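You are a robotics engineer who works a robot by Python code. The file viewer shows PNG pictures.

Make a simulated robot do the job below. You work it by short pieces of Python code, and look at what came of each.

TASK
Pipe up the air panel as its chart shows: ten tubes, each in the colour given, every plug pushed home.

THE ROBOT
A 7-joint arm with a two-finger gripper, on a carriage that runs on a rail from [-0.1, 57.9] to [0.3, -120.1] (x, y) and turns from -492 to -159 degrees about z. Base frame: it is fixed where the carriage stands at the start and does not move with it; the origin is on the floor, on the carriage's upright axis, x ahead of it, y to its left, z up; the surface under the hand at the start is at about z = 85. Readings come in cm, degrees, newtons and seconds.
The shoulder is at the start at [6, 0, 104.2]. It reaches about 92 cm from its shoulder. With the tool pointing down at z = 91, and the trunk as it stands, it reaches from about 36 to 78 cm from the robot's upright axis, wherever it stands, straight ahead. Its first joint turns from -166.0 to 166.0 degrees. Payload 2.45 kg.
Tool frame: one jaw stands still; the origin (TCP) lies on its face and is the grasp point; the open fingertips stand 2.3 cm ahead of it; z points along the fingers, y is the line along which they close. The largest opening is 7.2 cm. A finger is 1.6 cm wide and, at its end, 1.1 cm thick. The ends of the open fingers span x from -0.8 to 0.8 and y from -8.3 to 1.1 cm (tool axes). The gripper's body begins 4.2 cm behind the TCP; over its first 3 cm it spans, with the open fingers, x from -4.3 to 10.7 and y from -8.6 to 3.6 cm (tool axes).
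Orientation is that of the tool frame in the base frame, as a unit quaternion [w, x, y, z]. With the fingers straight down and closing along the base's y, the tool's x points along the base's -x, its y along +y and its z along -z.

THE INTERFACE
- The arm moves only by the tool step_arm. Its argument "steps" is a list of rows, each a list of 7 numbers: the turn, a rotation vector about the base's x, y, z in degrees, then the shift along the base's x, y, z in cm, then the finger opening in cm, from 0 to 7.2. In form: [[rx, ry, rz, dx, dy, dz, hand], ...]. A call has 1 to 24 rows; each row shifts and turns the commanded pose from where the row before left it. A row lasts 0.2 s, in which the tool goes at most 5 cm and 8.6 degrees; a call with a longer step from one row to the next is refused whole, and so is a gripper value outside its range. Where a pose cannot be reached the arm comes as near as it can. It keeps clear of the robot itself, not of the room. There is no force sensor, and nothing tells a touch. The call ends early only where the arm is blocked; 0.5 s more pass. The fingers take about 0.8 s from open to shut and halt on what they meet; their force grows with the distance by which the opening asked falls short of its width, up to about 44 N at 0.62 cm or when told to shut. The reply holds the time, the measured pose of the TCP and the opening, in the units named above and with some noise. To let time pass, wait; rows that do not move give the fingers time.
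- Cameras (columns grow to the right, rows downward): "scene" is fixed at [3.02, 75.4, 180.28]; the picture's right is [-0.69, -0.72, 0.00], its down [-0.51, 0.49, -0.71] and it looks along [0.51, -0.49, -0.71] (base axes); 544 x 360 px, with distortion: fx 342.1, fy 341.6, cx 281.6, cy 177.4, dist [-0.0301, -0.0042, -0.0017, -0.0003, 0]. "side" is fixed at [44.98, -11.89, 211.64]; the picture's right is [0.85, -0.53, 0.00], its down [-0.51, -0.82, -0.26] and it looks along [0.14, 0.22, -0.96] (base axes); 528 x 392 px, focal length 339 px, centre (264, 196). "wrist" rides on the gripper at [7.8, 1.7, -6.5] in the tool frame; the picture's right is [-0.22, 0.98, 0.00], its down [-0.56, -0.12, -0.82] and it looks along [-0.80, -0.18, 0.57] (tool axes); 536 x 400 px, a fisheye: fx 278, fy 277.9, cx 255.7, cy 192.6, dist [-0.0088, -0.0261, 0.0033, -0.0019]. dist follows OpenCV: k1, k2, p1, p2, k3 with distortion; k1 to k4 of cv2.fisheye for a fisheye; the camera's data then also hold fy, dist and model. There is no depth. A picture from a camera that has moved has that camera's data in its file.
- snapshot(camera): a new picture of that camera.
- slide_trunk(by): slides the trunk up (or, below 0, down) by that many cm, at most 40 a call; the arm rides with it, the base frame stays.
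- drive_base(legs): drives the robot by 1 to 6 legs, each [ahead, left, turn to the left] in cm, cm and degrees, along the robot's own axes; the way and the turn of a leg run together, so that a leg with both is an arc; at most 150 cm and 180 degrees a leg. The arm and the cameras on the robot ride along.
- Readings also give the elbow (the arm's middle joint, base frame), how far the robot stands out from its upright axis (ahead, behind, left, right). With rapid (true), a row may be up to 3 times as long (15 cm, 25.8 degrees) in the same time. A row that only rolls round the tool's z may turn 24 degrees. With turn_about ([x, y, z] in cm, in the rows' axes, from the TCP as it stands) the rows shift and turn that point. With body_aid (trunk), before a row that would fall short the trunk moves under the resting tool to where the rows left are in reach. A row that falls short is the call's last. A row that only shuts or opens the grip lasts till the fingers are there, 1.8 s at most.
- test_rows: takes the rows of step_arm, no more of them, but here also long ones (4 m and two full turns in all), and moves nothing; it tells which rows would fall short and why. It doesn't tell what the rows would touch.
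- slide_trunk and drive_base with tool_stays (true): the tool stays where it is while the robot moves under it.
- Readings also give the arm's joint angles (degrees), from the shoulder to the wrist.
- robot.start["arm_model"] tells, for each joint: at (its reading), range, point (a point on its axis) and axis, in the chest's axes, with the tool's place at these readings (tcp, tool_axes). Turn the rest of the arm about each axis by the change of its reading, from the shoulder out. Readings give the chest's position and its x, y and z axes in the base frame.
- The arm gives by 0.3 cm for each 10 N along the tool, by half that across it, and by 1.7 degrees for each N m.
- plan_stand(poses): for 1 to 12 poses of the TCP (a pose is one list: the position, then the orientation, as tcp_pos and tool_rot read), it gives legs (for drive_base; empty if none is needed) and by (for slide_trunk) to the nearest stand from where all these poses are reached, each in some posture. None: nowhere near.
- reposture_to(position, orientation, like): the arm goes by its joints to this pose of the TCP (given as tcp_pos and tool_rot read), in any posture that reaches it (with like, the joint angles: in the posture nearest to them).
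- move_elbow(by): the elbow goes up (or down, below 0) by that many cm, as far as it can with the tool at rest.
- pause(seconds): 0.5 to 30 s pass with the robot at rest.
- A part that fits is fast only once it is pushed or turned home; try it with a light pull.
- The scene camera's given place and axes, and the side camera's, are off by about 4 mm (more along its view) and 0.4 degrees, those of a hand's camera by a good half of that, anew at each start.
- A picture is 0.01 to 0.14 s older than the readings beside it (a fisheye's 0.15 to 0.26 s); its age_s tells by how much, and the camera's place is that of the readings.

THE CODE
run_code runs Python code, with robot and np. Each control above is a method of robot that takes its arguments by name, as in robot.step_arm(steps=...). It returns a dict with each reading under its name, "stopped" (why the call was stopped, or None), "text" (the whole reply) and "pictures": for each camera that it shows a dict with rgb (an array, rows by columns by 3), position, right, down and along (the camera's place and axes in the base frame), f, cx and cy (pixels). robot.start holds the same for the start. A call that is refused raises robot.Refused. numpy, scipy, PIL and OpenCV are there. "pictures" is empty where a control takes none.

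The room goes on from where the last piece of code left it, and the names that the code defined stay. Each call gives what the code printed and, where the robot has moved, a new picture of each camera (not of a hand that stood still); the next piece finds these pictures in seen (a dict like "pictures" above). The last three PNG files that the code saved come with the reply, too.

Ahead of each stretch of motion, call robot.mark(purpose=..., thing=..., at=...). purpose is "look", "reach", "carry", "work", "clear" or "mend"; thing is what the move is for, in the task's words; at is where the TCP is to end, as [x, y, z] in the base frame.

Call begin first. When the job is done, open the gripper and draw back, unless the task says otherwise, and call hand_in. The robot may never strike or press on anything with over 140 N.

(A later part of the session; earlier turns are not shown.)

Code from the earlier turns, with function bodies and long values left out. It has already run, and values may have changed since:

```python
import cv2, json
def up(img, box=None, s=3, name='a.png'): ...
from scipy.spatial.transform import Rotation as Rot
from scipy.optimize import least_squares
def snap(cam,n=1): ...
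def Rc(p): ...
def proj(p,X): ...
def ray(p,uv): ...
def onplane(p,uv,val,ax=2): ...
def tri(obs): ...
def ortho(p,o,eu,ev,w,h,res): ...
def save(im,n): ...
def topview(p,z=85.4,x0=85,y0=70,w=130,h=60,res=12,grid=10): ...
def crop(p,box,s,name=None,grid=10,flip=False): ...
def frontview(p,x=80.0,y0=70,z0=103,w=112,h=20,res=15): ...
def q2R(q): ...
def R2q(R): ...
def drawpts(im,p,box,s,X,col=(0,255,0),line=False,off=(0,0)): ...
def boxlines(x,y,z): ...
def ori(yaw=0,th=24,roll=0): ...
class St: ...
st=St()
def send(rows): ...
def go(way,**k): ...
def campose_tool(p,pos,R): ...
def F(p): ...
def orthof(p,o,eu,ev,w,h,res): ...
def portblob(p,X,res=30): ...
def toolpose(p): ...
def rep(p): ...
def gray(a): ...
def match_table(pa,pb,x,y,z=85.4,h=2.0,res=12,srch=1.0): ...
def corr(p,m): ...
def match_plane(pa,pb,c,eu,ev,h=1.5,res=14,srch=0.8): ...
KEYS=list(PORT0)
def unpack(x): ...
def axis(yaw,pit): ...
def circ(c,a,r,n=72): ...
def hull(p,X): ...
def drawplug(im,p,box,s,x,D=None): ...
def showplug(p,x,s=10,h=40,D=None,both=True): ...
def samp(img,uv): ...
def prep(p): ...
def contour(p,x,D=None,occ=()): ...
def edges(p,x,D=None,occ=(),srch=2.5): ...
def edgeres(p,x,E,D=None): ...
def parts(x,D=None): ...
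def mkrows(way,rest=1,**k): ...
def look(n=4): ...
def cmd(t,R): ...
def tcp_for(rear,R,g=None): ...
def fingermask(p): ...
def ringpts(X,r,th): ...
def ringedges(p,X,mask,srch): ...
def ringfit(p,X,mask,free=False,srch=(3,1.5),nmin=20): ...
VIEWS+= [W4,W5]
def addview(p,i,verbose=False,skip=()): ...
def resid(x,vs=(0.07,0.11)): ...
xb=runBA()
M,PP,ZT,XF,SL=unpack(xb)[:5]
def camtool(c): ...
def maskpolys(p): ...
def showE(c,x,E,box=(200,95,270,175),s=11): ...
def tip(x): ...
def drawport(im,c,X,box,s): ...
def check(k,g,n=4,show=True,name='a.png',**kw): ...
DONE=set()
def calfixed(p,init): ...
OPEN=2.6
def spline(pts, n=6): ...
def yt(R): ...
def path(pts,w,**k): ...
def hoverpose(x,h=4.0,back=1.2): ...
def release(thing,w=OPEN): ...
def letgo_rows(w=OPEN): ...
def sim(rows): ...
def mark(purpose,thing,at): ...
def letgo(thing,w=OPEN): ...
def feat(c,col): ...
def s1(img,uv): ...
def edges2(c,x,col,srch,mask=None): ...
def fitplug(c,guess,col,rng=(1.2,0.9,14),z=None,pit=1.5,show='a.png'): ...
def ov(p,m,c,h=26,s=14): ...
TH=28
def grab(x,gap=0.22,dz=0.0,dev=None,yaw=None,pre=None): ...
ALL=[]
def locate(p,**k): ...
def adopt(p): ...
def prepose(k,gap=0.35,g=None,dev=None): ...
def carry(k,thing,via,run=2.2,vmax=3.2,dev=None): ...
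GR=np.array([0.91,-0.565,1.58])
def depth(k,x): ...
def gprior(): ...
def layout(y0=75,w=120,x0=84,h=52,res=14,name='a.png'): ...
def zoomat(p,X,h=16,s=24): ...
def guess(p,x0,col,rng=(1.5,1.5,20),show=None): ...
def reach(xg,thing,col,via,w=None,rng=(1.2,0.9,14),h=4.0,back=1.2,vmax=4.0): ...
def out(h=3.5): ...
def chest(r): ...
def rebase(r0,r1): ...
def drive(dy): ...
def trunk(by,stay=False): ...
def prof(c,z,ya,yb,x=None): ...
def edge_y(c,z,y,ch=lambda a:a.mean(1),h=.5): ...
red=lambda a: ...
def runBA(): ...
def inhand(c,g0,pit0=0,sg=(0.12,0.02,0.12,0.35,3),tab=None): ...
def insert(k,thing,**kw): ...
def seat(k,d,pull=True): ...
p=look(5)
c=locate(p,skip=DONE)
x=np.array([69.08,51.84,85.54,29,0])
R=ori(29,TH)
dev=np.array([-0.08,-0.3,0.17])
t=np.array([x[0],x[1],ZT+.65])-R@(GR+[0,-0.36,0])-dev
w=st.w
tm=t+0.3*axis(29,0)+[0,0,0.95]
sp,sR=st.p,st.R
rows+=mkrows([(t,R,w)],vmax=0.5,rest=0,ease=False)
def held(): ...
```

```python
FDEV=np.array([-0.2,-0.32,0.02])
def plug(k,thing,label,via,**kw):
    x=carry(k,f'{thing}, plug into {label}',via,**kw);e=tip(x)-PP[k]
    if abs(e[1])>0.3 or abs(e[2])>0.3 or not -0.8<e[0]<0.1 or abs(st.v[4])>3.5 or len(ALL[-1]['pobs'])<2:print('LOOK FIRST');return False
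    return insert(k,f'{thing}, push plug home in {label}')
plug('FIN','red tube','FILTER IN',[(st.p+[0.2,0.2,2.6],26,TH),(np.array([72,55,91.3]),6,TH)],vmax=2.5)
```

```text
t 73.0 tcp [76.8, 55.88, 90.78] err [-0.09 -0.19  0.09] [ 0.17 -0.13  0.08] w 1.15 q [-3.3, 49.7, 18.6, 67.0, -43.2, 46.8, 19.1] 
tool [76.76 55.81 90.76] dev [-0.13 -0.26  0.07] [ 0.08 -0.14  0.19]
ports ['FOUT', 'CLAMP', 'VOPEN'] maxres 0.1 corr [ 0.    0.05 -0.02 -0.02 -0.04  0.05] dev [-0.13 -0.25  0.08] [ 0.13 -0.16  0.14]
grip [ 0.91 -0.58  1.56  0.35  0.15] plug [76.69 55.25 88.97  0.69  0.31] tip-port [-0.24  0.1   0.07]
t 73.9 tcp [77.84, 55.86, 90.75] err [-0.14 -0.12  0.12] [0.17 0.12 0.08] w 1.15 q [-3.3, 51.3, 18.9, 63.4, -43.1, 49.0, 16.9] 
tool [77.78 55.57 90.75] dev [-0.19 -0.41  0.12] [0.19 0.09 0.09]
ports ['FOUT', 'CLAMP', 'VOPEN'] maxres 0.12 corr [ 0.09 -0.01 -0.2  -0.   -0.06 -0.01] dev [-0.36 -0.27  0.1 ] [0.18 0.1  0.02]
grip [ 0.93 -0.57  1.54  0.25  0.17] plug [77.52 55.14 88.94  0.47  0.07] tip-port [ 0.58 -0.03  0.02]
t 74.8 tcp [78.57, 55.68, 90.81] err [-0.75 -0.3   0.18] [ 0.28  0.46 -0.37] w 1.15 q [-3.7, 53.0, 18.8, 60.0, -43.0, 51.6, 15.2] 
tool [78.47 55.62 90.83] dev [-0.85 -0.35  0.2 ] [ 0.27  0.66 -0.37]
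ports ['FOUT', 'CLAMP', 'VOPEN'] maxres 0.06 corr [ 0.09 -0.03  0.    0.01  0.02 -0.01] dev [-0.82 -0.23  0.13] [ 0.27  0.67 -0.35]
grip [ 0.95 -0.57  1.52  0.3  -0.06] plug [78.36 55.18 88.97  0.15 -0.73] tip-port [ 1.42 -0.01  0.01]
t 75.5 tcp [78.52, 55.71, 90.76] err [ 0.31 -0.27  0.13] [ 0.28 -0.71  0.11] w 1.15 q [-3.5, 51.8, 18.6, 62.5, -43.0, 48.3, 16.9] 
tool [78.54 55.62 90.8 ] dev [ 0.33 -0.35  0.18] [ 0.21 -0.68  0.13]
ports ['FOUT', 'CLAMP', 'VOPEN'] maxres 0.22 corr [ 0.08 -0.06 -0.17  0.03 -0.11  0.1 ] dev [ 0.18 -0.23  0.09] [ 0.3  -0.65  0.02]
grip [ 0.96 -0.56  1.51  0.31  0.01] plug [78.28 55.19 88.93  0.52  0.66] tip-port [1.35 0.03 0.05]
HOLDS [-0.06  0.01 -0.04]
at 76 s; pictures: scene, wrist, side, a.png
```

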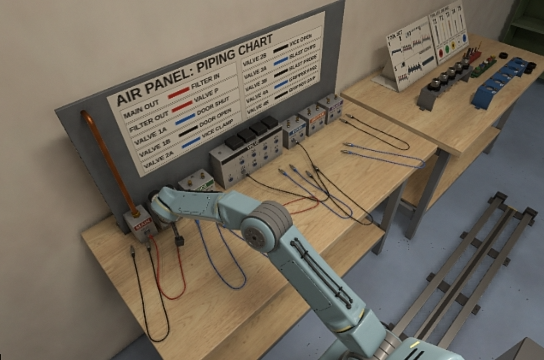

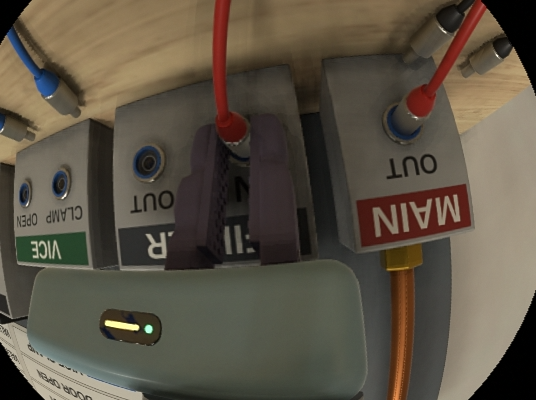

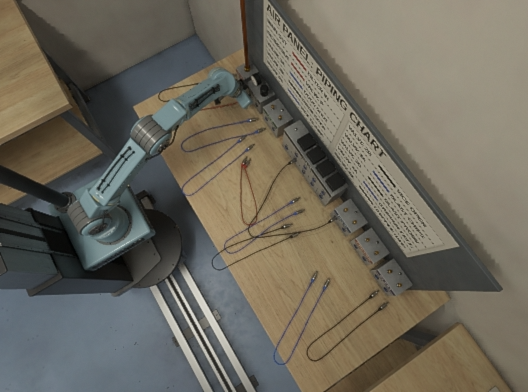

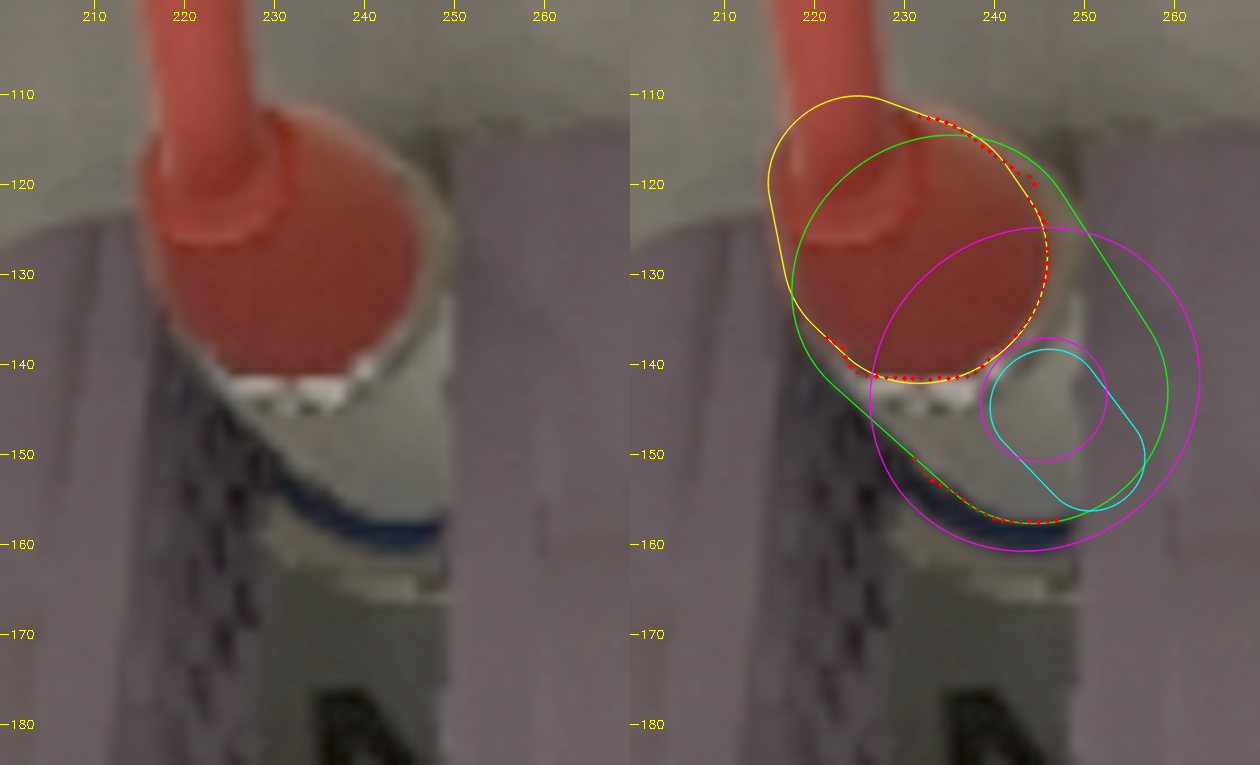

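```python
for q in ALL:
    if len(q['pobs'])>=4 and q['w']>1.5:adopt(q)
KEEP=list(ALL);ALL.clear();runBA()
LMS=[]
for k in KEYS:LMS.append((k,PP[k][1],PP[k][2]+1.95,1.35,0.7))
for nm,yc in dict(M=62.62,F=52.6,V=40.1,D=-7.5,G=-20.05,B=-32.6).items():
    for dy in((-1.4,1.4) if nm=='M' else(-3.9,-1.4,1.4,3.9)):LMS.append((nm+str(dy),yc+dy,93.0,1.3,1.15))
LMS.append(('VAL',17.3,98.6,1.4,1.2));LMS.append(('VE',14.6,98.6,1.4,1.2))
def lmquad(l,m=0):
    _,y,z,hw,hh=l;return np.array([[XF+SL*(y+a),y+a,z+b] for a in np.linspace(-hw-m,hw+m,7) for b in np.linspace(-hh-m,hh+m,5)])
def lmres(c,l,mask):
    uv=proj(c,lmquad(l,0.1))
    if uv.min()<2 or uv[:,0].max()>533 or uv[:,1].max()>397:return 0
    i=uv.round().astype(int)
    if mask[i[:,1],i[:,0]].any():return 0
    return min(np.linalg.norm(uv[2]-uv[-3])/(2*l[3]),np.linalg.norm(uv[15]-uv[19])/(2*l[4]))
RES=20
def lmpatch(c,l,m=0):
    _,y,z,hw,hh=l;nw=round((hw+m)*RES);nh=round((hh+m)*RES)
    a=orthof(c,[XF+SL*(y+nw/RES),y+nw/RES,z+nh/RES],[-SL,-1,0],[0,0,-1],(2*nw+.5)/RES,(2*nh+.5)/RES,RES);return np.log(a.mean(2)+15).astype(np.float32)
REF={}
def addrefs(c,bad=()):
    m=fingermask(c)
    for l in LMS:
        if l[0] in bad:continue
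        q=lmres(c,l,m)
        if q>4 and q>REF.get(l[0],(0,))[0]*1.15:REF[l[0]]=(q,lmpatch(c,l),c)
for i,p in enumerate(VIEWS):
    if i>0:addrefs(corr(p,M+unpack(xb)[-1][i]))
def showrefs():
    T=[]
    for l in LMS:
        t=np.zeros((60,64),np.uint8)
        if l[0] in REF:a=REF[l[0]][1];t[:a.shape[0],:a.shape[1]]=np.clip((a-a.min())/(np.ptp(a)+1e-6)*255,0,255)
        t=cv2.resize(t,None,fx=2,fy=2);cv2.putText(t,l[0]+' %.0f'%REF.get(l[0],(0,))[0],(0,115),0,.45,255,1);T.append(t)
    while len(T)%11:T.append(T[0]*0)
    save(np.vstack([np.hstack(T[i:i+11]) for i in range(0,len(T),11)]),'a.png')
showrefs()
def lmobs(c,mask,srch=0.35):
    o=[]
    for l in LMS:
        if l[0] not in REF:continue
        q=lmres(c,l,mask)
        if q<5:continue
        A=REF[l[0]][1];B=lmpatch(c,l,srch);f=lambda a:cv2.GaussianBlur(a,(0,0),1.2)
        cc=cv2.matchTemplate(f(B),f(A),cv2.TM_CCOEFF_NORMED);v,u=np.unravel_index(cc.argmax(),cc.shape)
        if cc.max()<0.82 or not(0<v<cc.shape[0]-1 and 0<u<cc.shape[1]-1):continue
        du=.5*(cc[v,u-1]-cc[v,u+1])/(cc[v,u-1]-2*cc[v,u]+cc[v,u+1]);dv=.5*(cc[v-1,u]-cc[v+1,u])/(cc[v-1,u]-2*cc[v,u]+cc[v+1,u])
        dy=-(u+du-(cc.shape[1]-1)/2)/RES;dz=-(v+dv-(cc.shape[0]-1)/2)/RES;X=np.array([XF+SL*l[1],l[1],l[2]])
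        o.append((l[0],X,proj(c,X+[SL*dy,dy,dz])[0],np.hypot(0.25,0.3*q/REF[l[0]][0])))
    return o
def _loc(p,skip=(),verbose=True):
    m=fingermask(p);c=corr(p,M);o=[]
    for k in KEYS:
        if k in skip or np.linalg.norm(PP[k]-p['position'])>45:continue
        a=ringfit(c,PP[k],m,srch=(5,2,1.5))
        if a and a[2]<0.35:o.append((k,a[0],a[1]))
    p['pobs']=o;v=np.zeros(6)
    for it in range(2):
        L=lmobs(c,m,0.45 if it==0 else 0.25)
        X=np.array([PP[a[0]] for a in o]+[a[1] for a in L]);U=np.array([a[1] for a in o]+[a[2] for a in L]);w=np.array([[0.17 if a[2]>32 else 0.35] for a in o]+[[a[3]] for a in L])
        if len(X)==0:print('no landmarks');return c
        s=least_squares(lambda v:np.r_[((proj(corr(p,M+v),X)-U)/w).ravel(),v[:3]/0.09,v[3:]/0.09],v,loss='soft_l1');v=s.x;c=corr(p,M+v)
    e=proj(c,X)-U;p['nlm']=len(X);p['e']=dict(zip([a[0] for a in o]+['l'+a[0] for a in L],e.round(1).tolist()))
    st.dp=camtool(c)[0]-st.p;st.dR=camtool(c)[1]@st.R.T
    if verbose:print('ports',len(o),'labels',len(L),'rms',e.std().round(2),'max',np.abs(e).max().round(2),'corr',v.round(2),'dev',st.dp.round(2),np.degrees(Rot.from_matrix(st.dR).as_rotvec()).round(2))
    return c
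for p in KEEP[-3:]:
    c=_loc(p,skip=DONE);v,x,E=inhand(c,gprior());print((tip(x)-PP['FIN']).round(2),p['e'])
```

```text
rms 0.5246616323093294
[ 0.025 -0.032  0.01  -0.004  0.051  0.168 80.41  -0.004 88.925 93.933 84.895 80.711]
[0.058 0.063 0.05  0.08  0.06  0.033 0.058 0.001 0.07  0.069 0.073 0.066]
{'MAIN': 62.52, 'FIN': 55.16, 'FOUT': 49.96, 'CLAMP': 42.67, 'VOPEN': 37.47, 'P': 28.06, '1B': 22.06, '2B': 16.23, '3B': 10.43, '4B': 4.63, '1A': 22.05, '2A': 16.24, '3A': 10.43, '4A': 4.64, 'DOPEN': -4.89, 'DSHUT': -10.11, 'GRIP': -17.43, 'FREE': -22.65, 'CHIPS': -29.96, 'PROBE': -35.22} [0.07 0.07 0.08 0.04 0.05 0.06]
ports 3 labels 6 rms 0.25 max 0.8 corr [ 0.05 -0.03 -0.27  0.01  0.02 -0.04] dev [-0.67 -0.28  0.11] [0.15 0.1  0.11]
[0.56 0.   0.02] {'FOUT': [-0.0, 0.1], 'CLAMP': [-0.0, -0.0], 'VOPEN': [-0.1, -0.1], 'lMAIN': [0.1, -0.3], 'lCLAMP': [0.8, -0.1], 'lVOPEN': [0.6, 0.0], 'lM-1.4': [0.1, 0.0], 'lM1.4': [0.1, -0.1], 'lV-3.9': [-0.1, 0.3]}
ports 3 labels 6 rms 0.26 max 0.75 corr [ 0.05 -0.06 -0.04  0.01  0.08 -0.06] dev [ 0.23 -0.25  0.13] [ 0.23  0.66 -0.29]
[1.41 0.01 0.  ] {'FOUT': [-0.1, 0.1], 'CLAMP': [0.0, -0.1], 'VOPEN': [-0.0, -0.0], 'lMAIN': [0.1, -0.4], 'lCLAMP': [0.8, -0.2], 'lVOPEN': [0.6, -0.0], 'lM-1.4': [0.1, -0.1], 'lM1.4': [0.2, -0.1], 'lV-3.9': [-0.1, 0.2]}
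ports 3 labels 6 rms 0.27 max 0.88 corr [ 0.03 -0.09 -0.15  0.03 -0.13  0.04] dev [ 0.19 -0.28  0.07] [ 0.24 -0.64 -0.  ]
[ 1.42 -0.01  0.02] {'FOUT': [0.1, 0.1], 'CLAMP': [-0.1, -0.1], 'VOPEN': [-0.3, -0.1], 'lMAIN': [0.1, -0.2], 'lCLAMP': [0.9, -0.2], 'lVOPEN': [0.5, -0.0], 'lM-1.4': [0.0, -0.0], 'lM1.4': [-0.2, -0.0], 'lV-3.9': [-0.0, 0.2]}
at 76 s; pictures: a.png
```

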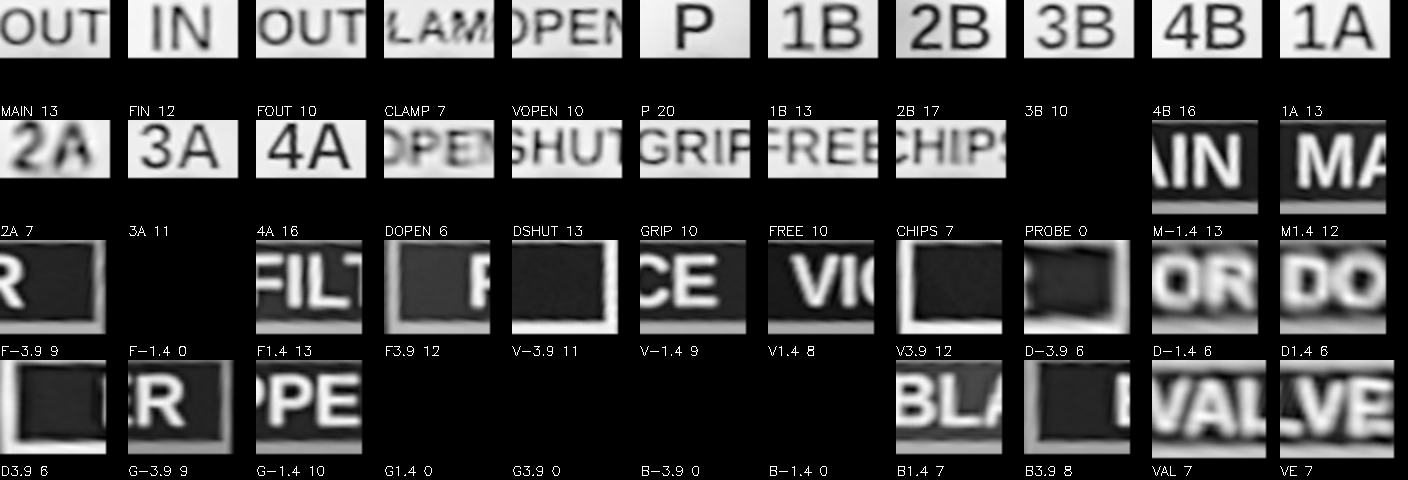

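```python
XF0=XF;CV=[corr(p,M+unpack(xb)[-1][i]) for i,p in enumerate(VIEWS)]
def rebuild():
    REF.clear()
    for i,p in enumerate(VIEWS):
        if i>0:addrefs(corr(p,M+unpack(xb)[-1][i]))
for d in(-0.06,0,0.04,0.08,0.12):
    XF=XF0+d;rebuild();e=[]
    for c in CV[2:]:
        for a in lmobs(c,fingermask(c)):
            if REF[a[0]][2]['position'].tolist()!=c['position'].tolist():e.append(proj(c,a[1])[0]-a[2])
    print(d,len(e),np.std(e,0).round(3))
```

```text
-0.06 85 [0.157 0.121]
0 86 [0.272 0.08 ]
0.04 89 [0.504 0.115]
0.08 89 [0.743 0.171]
0.12 84 [0.868 0.235]
at 76 s; pictures: none, as the robot has not moved
```

```python
XF=XF0-0.04;rebuild()
_r2=runBA
def runBA():
    global XF
    _r2();XF-=0.04;rebuild()
letgo('red tube, plug in FILTER IN')
mark('reach','black tube, plug for GRIPPER GRIP',[64,-1.3,87.4])
send(path([out(),(st.p+[-7,-2,9],0,TH),(np.array([66,48,100.]),-3,TH)],OPEN,rest=0))
drive(-42)
layout(y0=50,w=100,res=16)
```

```text
t 76.2 tcp [78.48, 55.76, 90.76] err [ 0.02 -0.22  0.13] [ 0.33 -0.13 -0.12] w 2.6 q [-3.6, 52.2, 18.6, 61.7, -42.9, 49.6, 16.5] 
t 78.1 tcp [66.05, 47.78, 100.14] err [ 0.05 -0.22  0.14] [-0.01 -0.38  0.16] w 2.64 q [6.9, 27.5, 20.1, 91.7, -36.2, 42.4, 17.6] 
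robot [-0.07, 0.02, 0.2] chest [-0.15, -0.03, 93.32] tcp [66.16, 5.91, 100.13] err [ 0.3  -0.02  0.13] None t 80.8
at 81 s; pictures: scene, wrist, side, a.png
```

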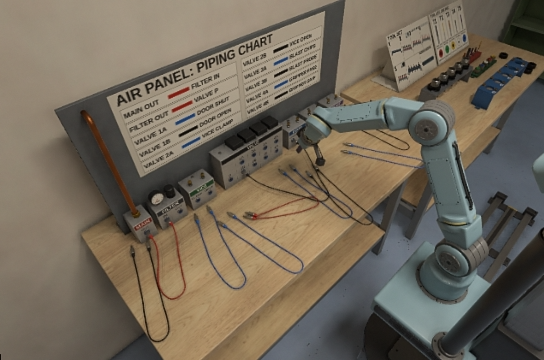

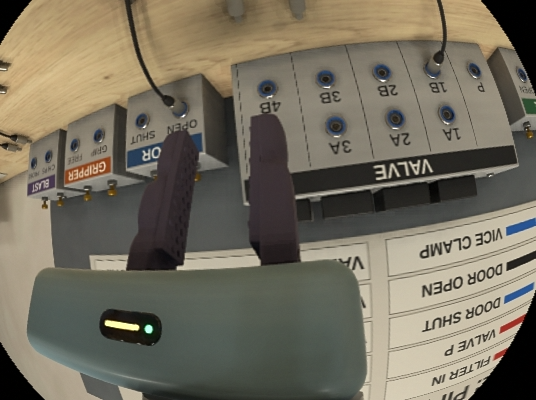

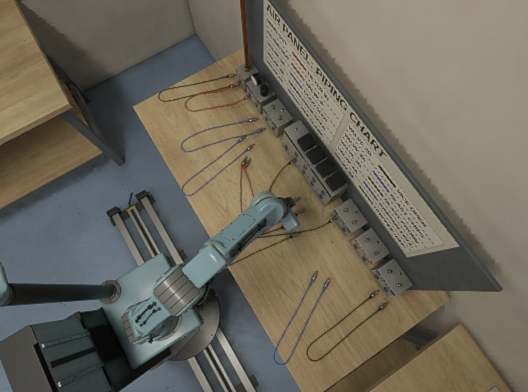

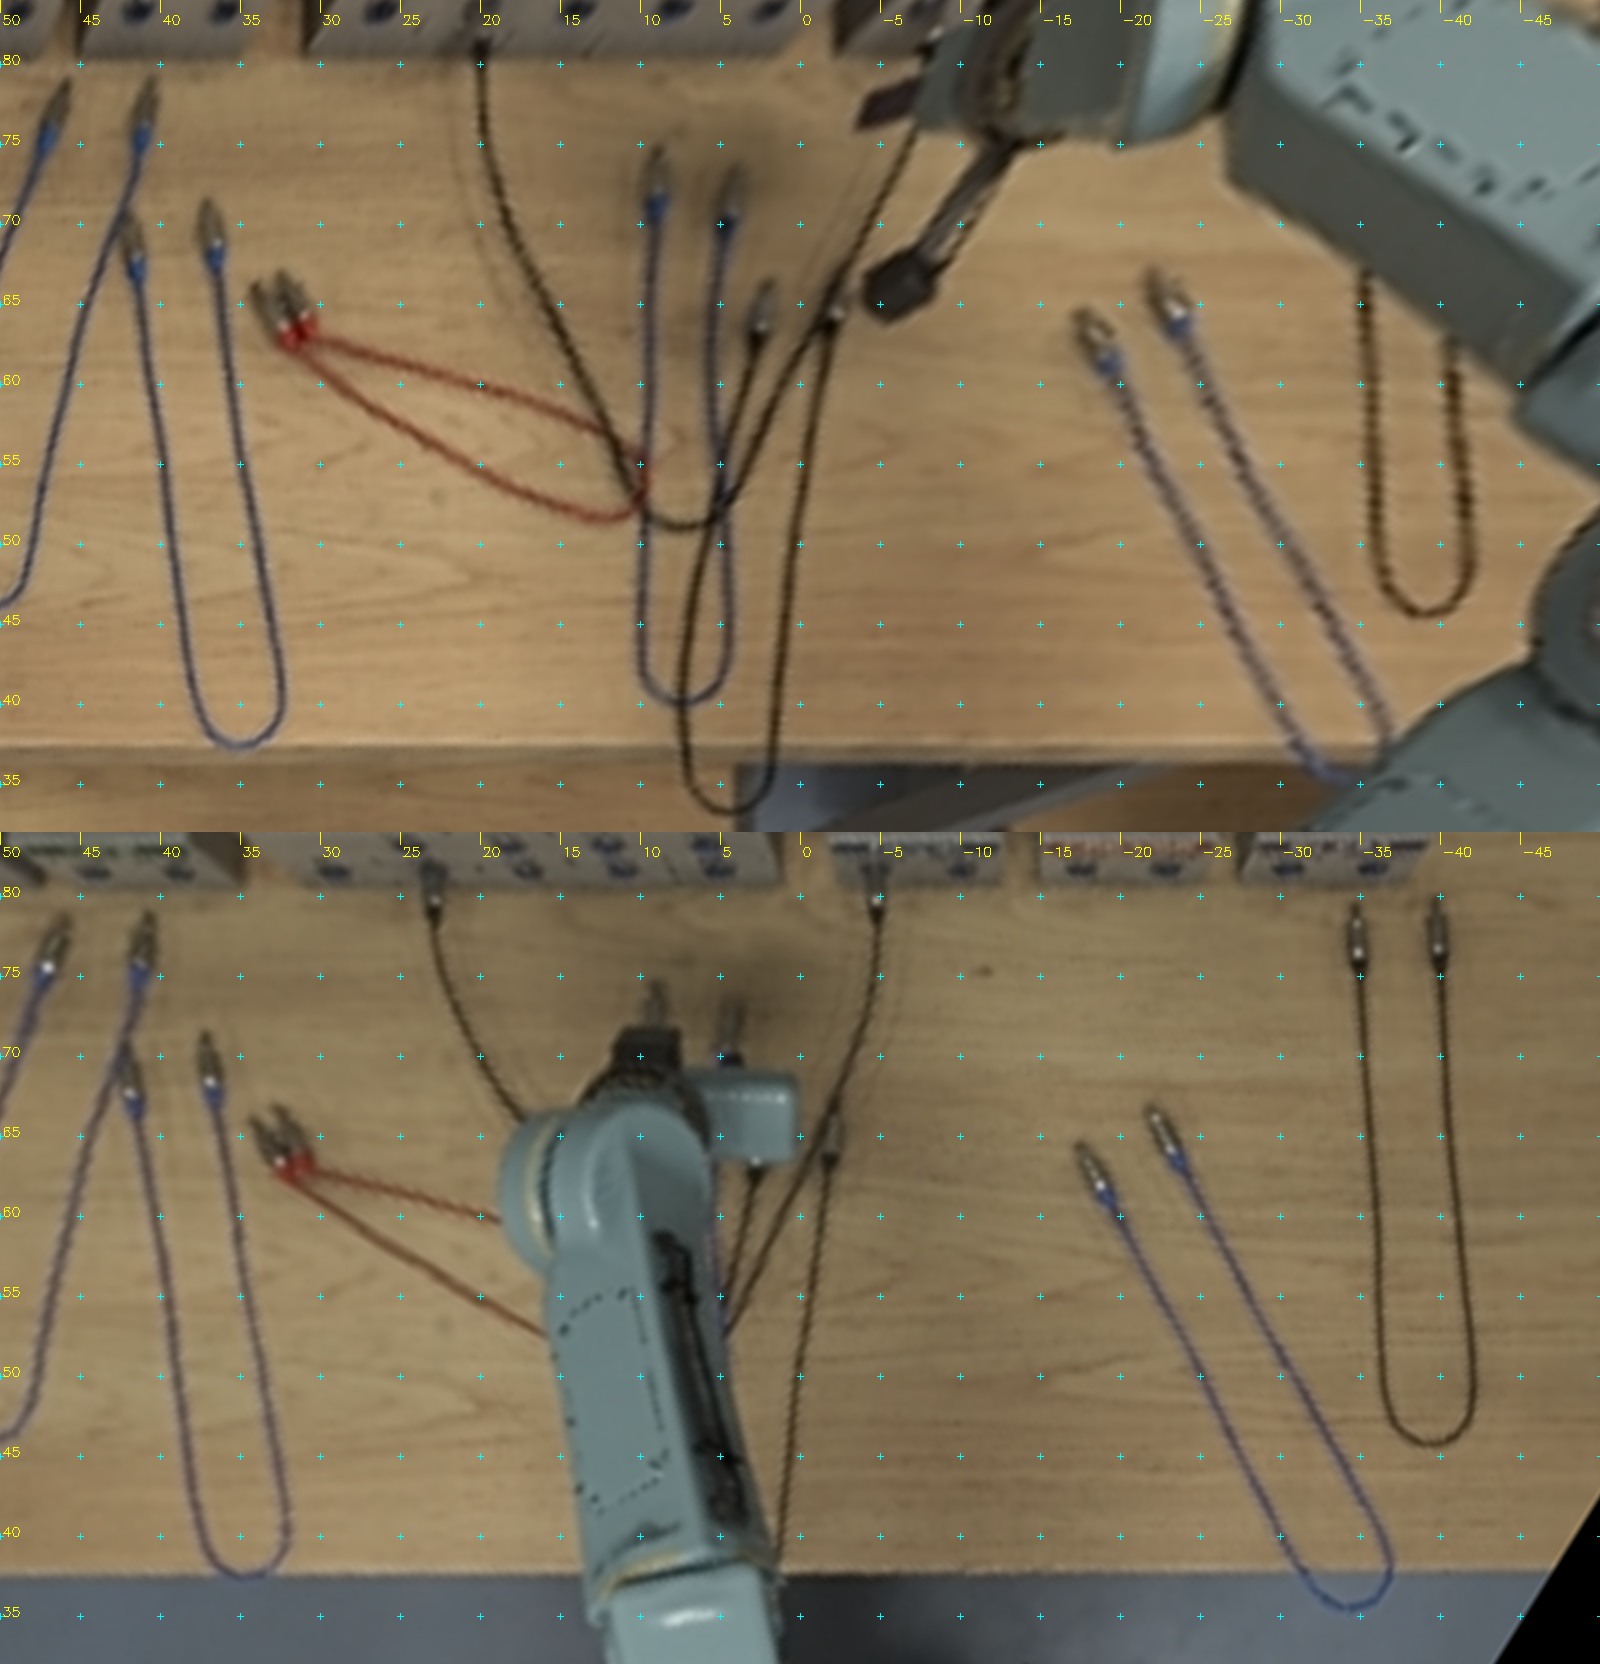

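```python
DEV=np.array([0.15,-0.1,0.08])
xg=(63.8,-1.95,-7)
x=reach(xg,'black tube, plug for GRIPPER GRIP','black',[(np.array([62,1,95.5]),-6,TH)],h=3.6,back=4.0)
c=st.c
save(np.hstack([topview(c,z=ZT+z,x0=74,y0=7,w=15,h=18,res=50,grid=1) for z in(.2,1.2)]),'b.png')
```

```text
t 82.4 tcp [59.84, -0.76, 90.85] err [-0.01 -0.25 -0.04] [-0.04 -0.54  0.38] w 2.64 q [8.0, 25.6, 11.2, 112.6, -36.4, 18.5, 31.5] 
tool [59.88 -0.74 90.86] dev [ 0.03 -0.23 -0.03] [-0.1  -0.34  0.3 ]
ports 10 labels 11 rms 0.09 max 0.3 corr [ 0.01  0.05 -0.01 -0.01  0.02  0.06] dev [ 0.04 -0.19 -0.01] [-0.04 -0.37  0.31]
plug [63.99 -1.92 85.53 -4.88  0.11] score 12.2 n 94 rms 0.44
at 82 s; pictures: scene, wrist, side, a.png, b.png
```

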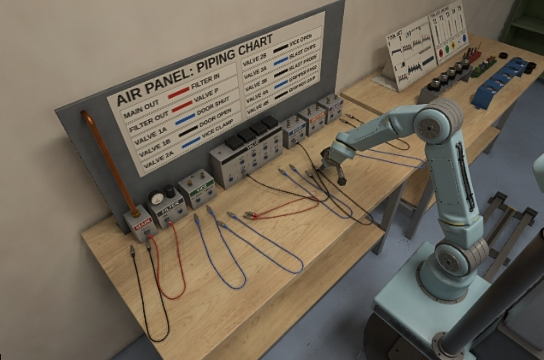

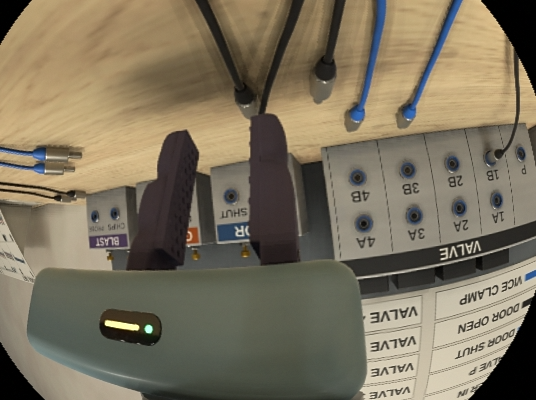

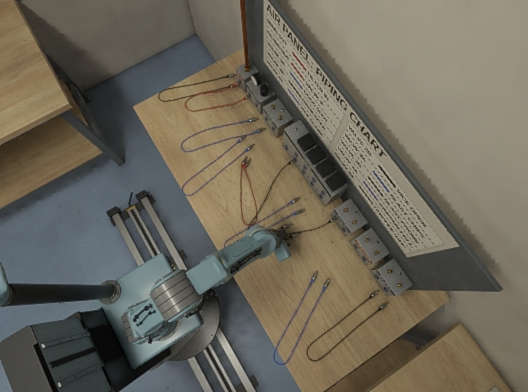

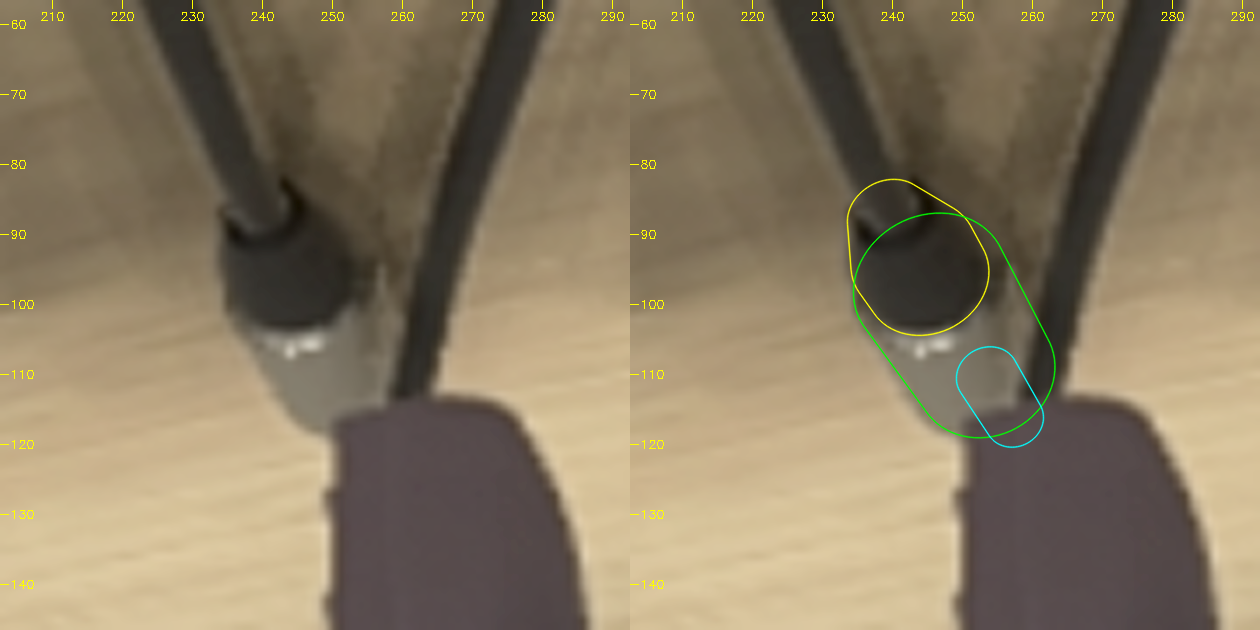

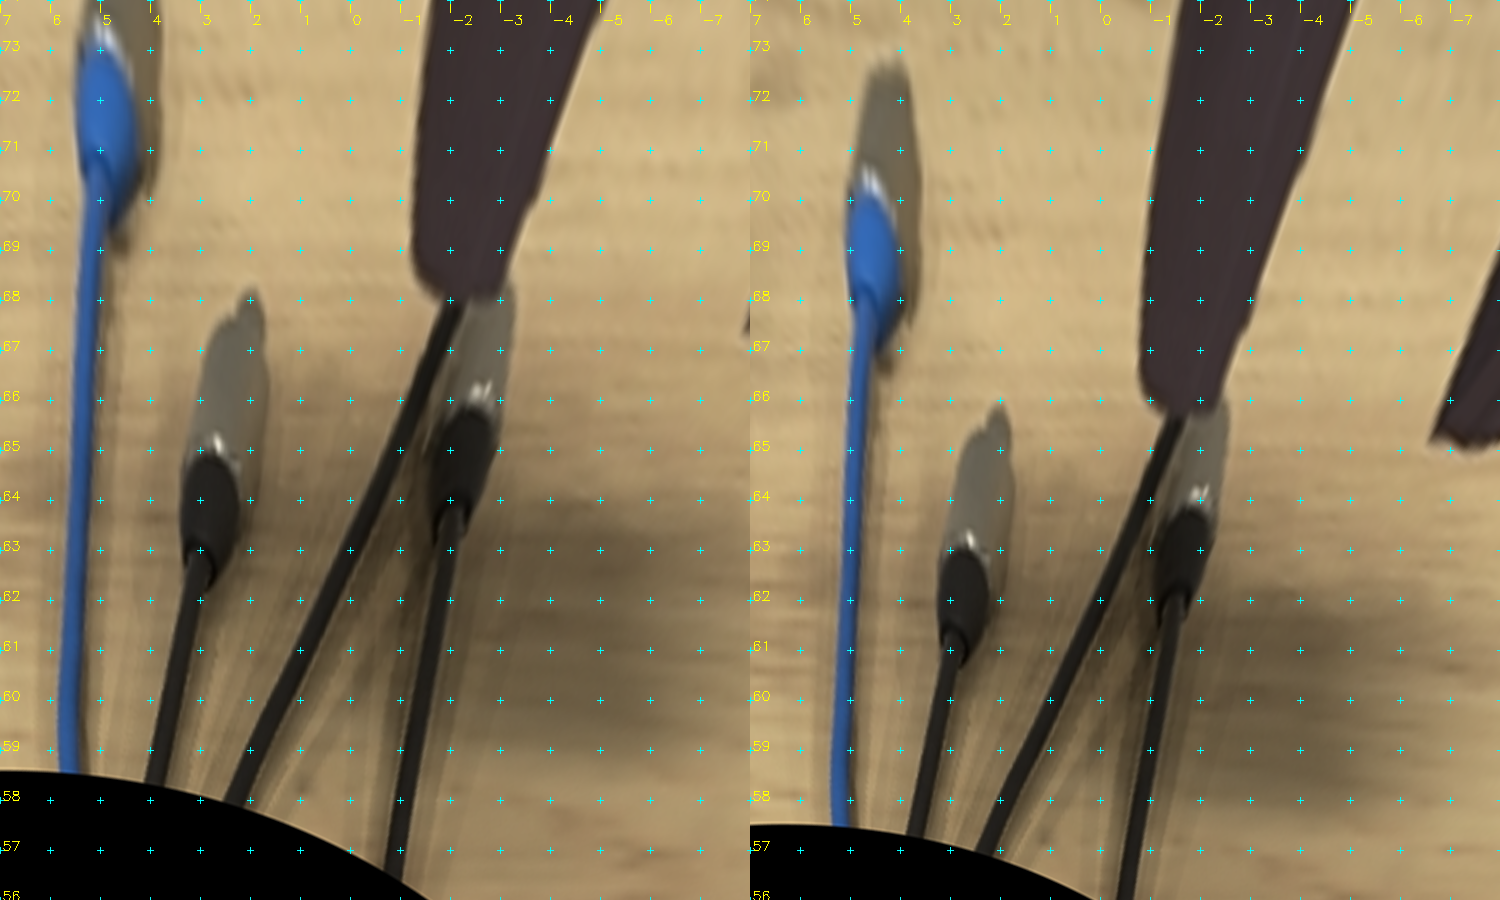

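```python
x=np.array([63.99,-1.93,85.54,-7,0]);yaw=-7;R=ori(yaw,TH);dev=np.array([0.0,-0.17,0.06]);w=st.w
t=np.array([x[0],x[1],ZT+.65])-R@(GR+[0,-0.33,0])-dev
tb=t+[-4.7,0.1,0.2]
rows=path([(tb+[0,0,1.2],yaw,TH),(tb,yaw,TH)],w,vmax=2.0,rest=0);sp,sR=st.p,st.R;st.p,st.R=sim(rows)
rows+=path([(t+[-2.0,0.22,0.2],yaw,TH),(t+[-0.4,0.08,0.15],yaw,TH),(t,yaw,TH)],w,vmax=1.3,rest=1);st.p,st.R=sp,sR
r=send(rows)
p=look(4);c=locate(p,skip=DONE);x=fitplug(c,(x[0],x[1],-7),'black',rng=(0.5,0.4,8),show=None)
box=np.array((150,40,350,200));im=crop(c,box,6);drawplug(im,c,box,6,x);save(im,'a.png');t_,R_=camtool(c);print(R_.T@(x[:3]-t_))
```

```text
t 84.7 tcp [64.23, -1.04, 87.4] err [ 0.07 -0.16  0.09] [-0.04 -0.54  0.38] w 2.64 q [6.7, 33.5, 9.4, 105.2, -36.9, 17.9, 31.4] 
tool [64.22 -0.96 87.52] dev [ 0.06 -0.08  0.21] [-0.07 -0.35  0.34]
ports 9 labels 10 rms 0.1 max 0.37 corr [-0.15 -0.02  0.06  0.01 -0.02 -0.  ] dev [ 0.08 -0.22  0.13] [-0.07 -0.34  0.32]
plug [64.06 -1.86 85.55 -5.31  0.3 ] score 13.4 n 121 rms 0.4
[ 0.97654208 -0.77900608  1.6136943 ]
at 85 s; pictures: scene, wrist, side, a.png
```

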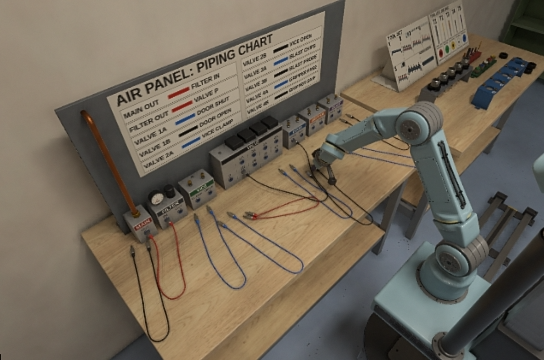

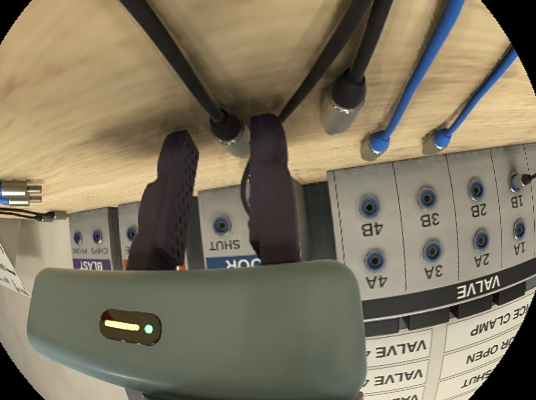

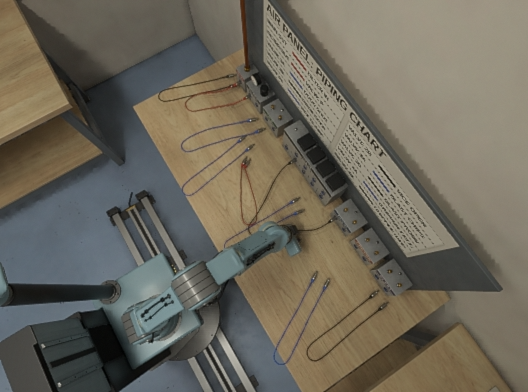

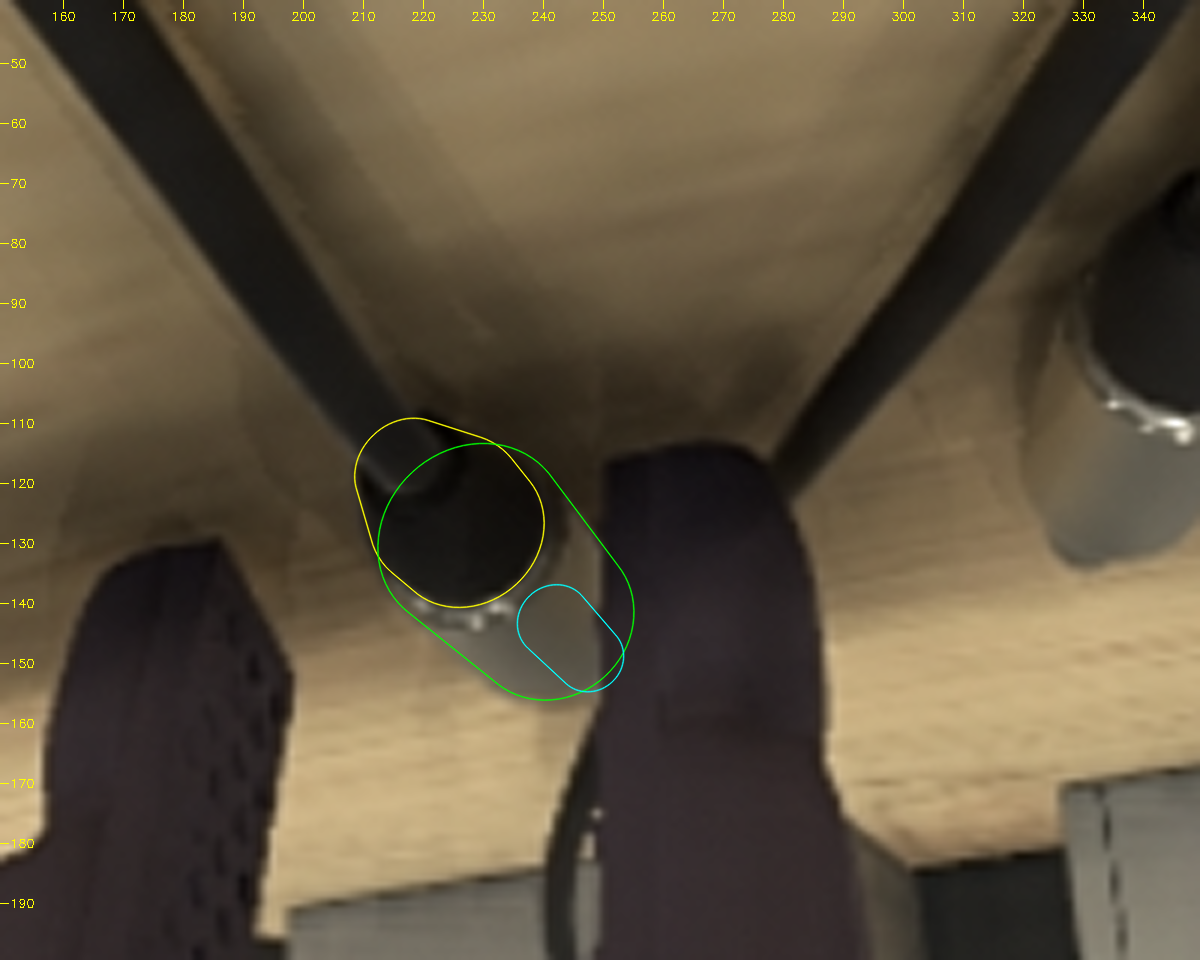

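```python
def close(gap=0.1,d=(0,0,0)):
    send([[0,0,0,*map(float,st.R@[0,-gap,0]+d),st.w],[0,0,0,0,0,0,0.0]]);return held()
v=close(0.08,(-0.06,0,-0.03))
FDEV=np.array([0.0,-0.12,0.02])
if 1.05<st.r['width']<1.22 and np.abs(v[:3]-GR).max()<0.25:
    plug('GRIP','black tube','GRIPPER GRIP',[(st.p+[-0.3,-1.6,1.8],-7,TH),(np.array([66.5,-10,92]),-4,TH),(np.array([71.5,-16.3,91.2]),0,TH)],vmax=3)
```

```text
t 85.6 tcp [64.28, -1.14, 87.43] err [ 0.19 -0.18  0.15] [-0.04 -0.54  0.38] w 1.15 q [6.7, 33.4, 9.3, 105.4, -37.0, 17.6, 31.5] 
tool [64.14 -1.18 87.38] dev [ 0.05 -0.22  0.1 ] [-0.1  -0.22  0.32]
ports 10 labels 10 rms 0.1 max 0.31 corr [-0.01  0.08  0.06 -0.04 -0.01  0.02] dev [ 0.13 -0.23  0.15] [-0.09 -0.26  0.31]
grip [ 0.95 -0.62  1.54  0.44  0.3 ] plug [64.05 -1.8  85.62 -6.25  0.57]
t 88.5 tcp [77.19, -16.88, 90.87] err [ 0.25 -0.16  0.17] [-0.17 -0.49 -0.01] w 1.15 q [28.8, 53.0, 29.9, 63.7, -37.2, 47.4, -13.3] 
tool [ 77.14 -16.99  90.75] dev [ 0.21 -0.27  0.05] [-0.17 -0.33  0.17]
ports 4 labels 8 rms 0.32 max 1.1 corr [ 0.01  0.08  0.   -0.03 -0.05  0.02] dev [ 0.23 -0.26  0.1 ] [-0.16 -0.36  0.11]
grip [ 0.91 -0.6   1.57  0.35  1.49] plug [ 77.11 -17.58  88.99   0.66   1.84] tip-port [-0.07 -0.11  0.17]
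t 89.4 tcp [78.01, -16.74, 90.84] err [ 0.16 -0.13  0.31] [-0.17 -0.49 -0.01] w 1.15 q [27.7, 54.3, 29.4, 60.9, -37.6, 49.0, -13.9] 
tool [ 77.94 -16.83  90.64] dev [ 0.09 -0.22  0.1 ] [-0.3  -0.25 -0.13]
ports 4 labels 7 rms 0.37 max 1.17 corr [-0.09  0.03 -0.11 -0.01 -0.01  0.05] dev [-0.02 -0.27  0.11] [-0.25 -0.27 -0.14]
grip [ 0.99 -0.58  1.49  0.27  1.13] plug [ 77.66 -17.46  88.86   0.33   1.39] tip-port [ 0.48 -0.    0.02]
NOT ENTERED
at 89 s; pictures: scene, wrist, side, a.png
```

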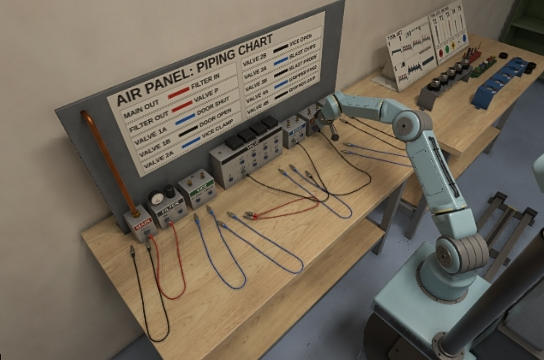

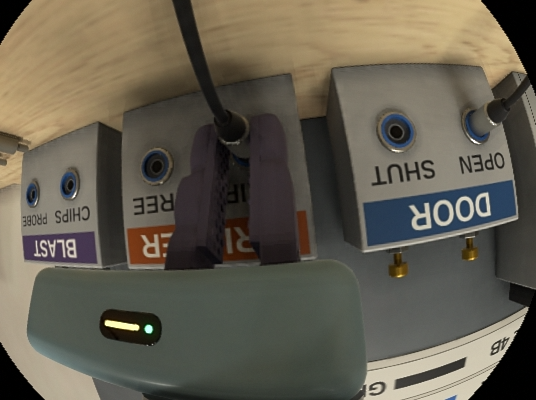

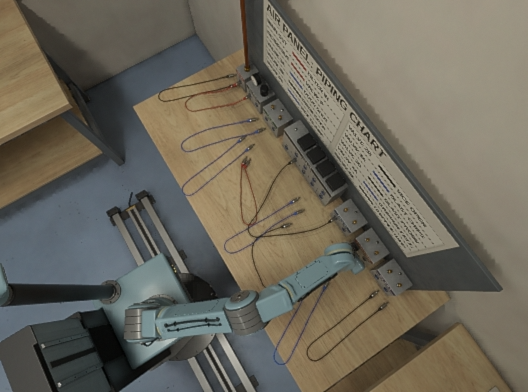

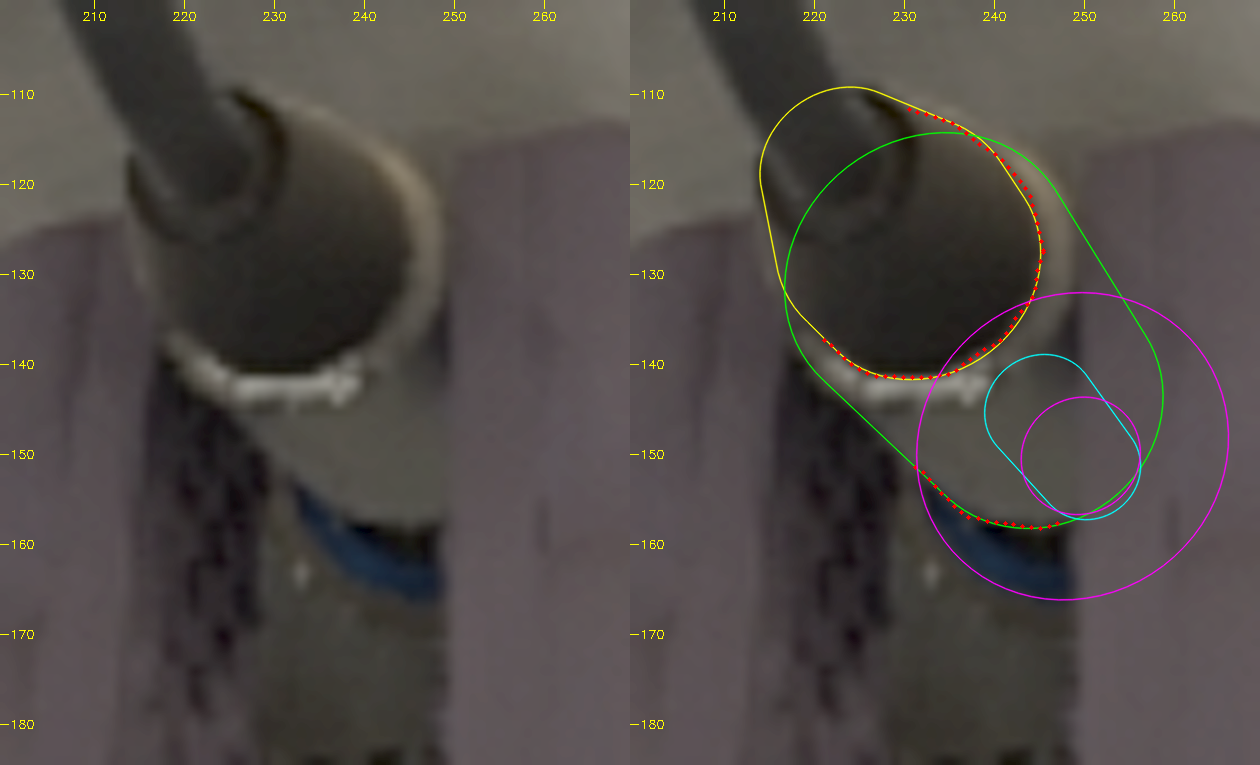

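```python
print(ALL[-1]['e']);print(ALL[-2]['e'])
pa,pb=ALL[-2],ALL[-1]
for q in ALL[-5:]:adopt(q)
runBA()
for q in(pa,pb):
    c=_loc(q,skip=DONE|{'GRIP'});v,x,E=inhand(c,gprior(),pit0=.5);print(v.round(2),(tip(x)-PP['GRIP']).round(2),(camtool(c)[0]).round(2),q['e'])
```

```text
{'DSHUT': [-0.1, 0.0], 'FREE': [-0.0, 0.1], 'CHIPS': [0.2, -0.1], 'PROBE': [-0.2, -0.0], 'lDOPEN': [-0.0, -0.4], 'lDSHUT': [0.1, -0.1], 'lCHIPS': [-0.1, 0.1], 'lD-3.9': [0.2, 1.2], 'lD-1.4': [0.3, 0.4], 'lD1.4': [0.3, 0.4], 'lD3.9': [1.1, -0.1]}
{'DSHUT': [-0.1, 0.0], 'FREE': [0.0, -0.0], 'CHIPS': [0.2, 0.0], 'PROBE': [-0.3, -0.1], 'lDOPEN': [-0.3, -0.4], 'lDSHUT': [0.1, -0.2], 'lCHIPS': [-0.1, 0.1], 'lD-3.9': [0.3, 1.1], 'lD-1.4': [0.1, 0.3], 'lD1.4': [0.1, 0.3], 'lD3.9': [0.7, -0.2], 'lB1.4': [-0.1, 0.2]}
rms 0.5126371963784296
[ 0.031  0.01   0.029 -0.042  0.056  0.183 80.432 -0.004 88.974 93.979 84.946 80.724]
[0.06  0.05  0.058 0.073 0.054 0.03  0.062 0.001 0.058 0.057 0.061 0.069]
{'MAIN': 62.47, 'FIN': 55.16, 'FOUT': 49.96, 'CLAMP': 42.66, 'VOPEN': 37.46, 'P': 28.06, '1B': 22.06, '2B': 16.24, '3B': 10.44, '4B': 4.64, '1A': 22.05, '2A': 16.25, '3A': 10.44, '4A': 4.64, 'DOPEN': -4.87, 'DSHUT': -10.09, 'GRIP': -17.41, 'FREE': -22.62, 'CHIPS': -29.93, 'PROBE': -35.13} [0.07 0.07 0.07 0.04 0.05 0.05]
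ports 4 labels 12 rms 0.09 max 0.3 corr [ 0.02  0.08  0.01 -0.01 -0.03  0.03] dev [-0.65 -0.36  0.31] [-0.15 -0.34  0.13]
[ 0.98 -0.58  1.49  0.39  1.31] [-0.16 -0.1   0.19] [ 77.2  -16.96  90.85] {'DSHUT': [-0.0, -0.0], 'FREE': [0.1, -0.0], 'CHIPS': [0.0, 0.1], 'PROBE': [-0.1, -0.1], 'lDOPEN': [-0.1, -0.0], 'lDSHUT': [0.0, -0.1], 'lCHIPS': [0.0, -0.0], 'lPROBE': [-0.0, -0.0], 'lD-3.9': [-0.2, 0.3], 'lD-1.4': [0.1, -0.0], 'lD1.4': [-0.0, 0.0], 'lD3.9': [-0.0, 0.2], 'lB-3.9': [0.0, 0.2], 'lB-1.4': [-0.0, 0.0], 'lB1.4': [0.0, 0.0], 'lB3.9': [0.0, 0.2]}
ports 4 labels 10 rms 0.11 max 0.34 corr [-0.08  0.03 -0.11  0.    0.05  0.07] dev [ 0.01 -0.25  0.15] [-0.23 -0.27 -0.08]
[ 0.98 -0.58  1.49  0.27  1.22] [ 0.5  -0.01  0.02] [ 77.86 -16.86  90.68] {'DSHUT': [-0.1, -0.1], 'FREE': [0.0, 0.0], 'CHIPS': [0.0, -0.0], 'PROBE': [-0.0, -0.0], 'lDOPEN': [0.1, -0.0], 'lDSHUT': [0.0, -0.1], 'lCHIPS': [-0.1, -0.1], 'lPROBE': [0.1, -0.0], 'lD-3.9': [-0.2, 0.3], 'lD-1.4': [0.1, 0.0], 'lD1.4': [0.1, 0.1], 'lD3.9': [0.2, 0.3], 'lB-3.9': [0.0, 0.1], 'lB-1.4': [-0.0, 0.0]}
at 89 s; pictures: none, as the robot has not moved
```

```python
mark('work','black tube, push plug home in GRIPPER GRIP',st.p+[0.95,0,0])
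seat('GRIP',1.45)
layout(y0=45,w=95,res=17,name='b.png')
```

```text
t 90.3 tcp [78.83, -16.78, 90.79] err [-0.47 -0.17  0.26] [-0.    0.23 -0.2 ] w 1.13 q [26.5, 56.1, 29.1, 56.6, -38.0, 52.3, -15.7] 
tool [ 78.83 -16.81  90.72] dev [-0.48 -0.2   0.19] [-0.08  0.27 -0.23]
ports 4 labels 9 rms 0.12 max 0.32 corr [-0.07 -0.    0.05 -0.    0.01 -0.04] dev [-0.41 -0.25  0.18] [-0.12  0.27 -0.21]
grip [ 0.99 -0.58  1.48  0.04  0.73] plug [ 78.71 -17.44  88.94   0.04   0.46] tip-port [ 1.51 -0.03 -0.01]
t 91.1 tcp [78.82, -16.73, 90.71] err [ 0.57 -0.12  0.18] [-0.33 -0.96  0.19] w 1.14 q [27.2, 55.2, 29.2, 59.0, -37.5, 49.2, -14.5] 
tool [ 78.73 -16.89  90.73] dev [ 0.48 -0.28  0.19] [-0.37 -0.92  0.05]
ports 4 labels 10 rms 0.13 max 0.33 corr [ 0.02 -0.06  0.1   0.03 -0.02 -0.  ] dev [ 0.61 -0.26  0.13] [-0.37 -0.89  0.03]
grip [ 1.01 -0.57  1.47  0.28  0.76] plug [ 78.68 -17.45  88.9    0.53   1.65] tip-port [ 1.48 -0.01  0.02]
HOLDS [-0.   -0.01 -0.05]
at 91 s; pictures: scene, wrist, side, a.png, b.png
```

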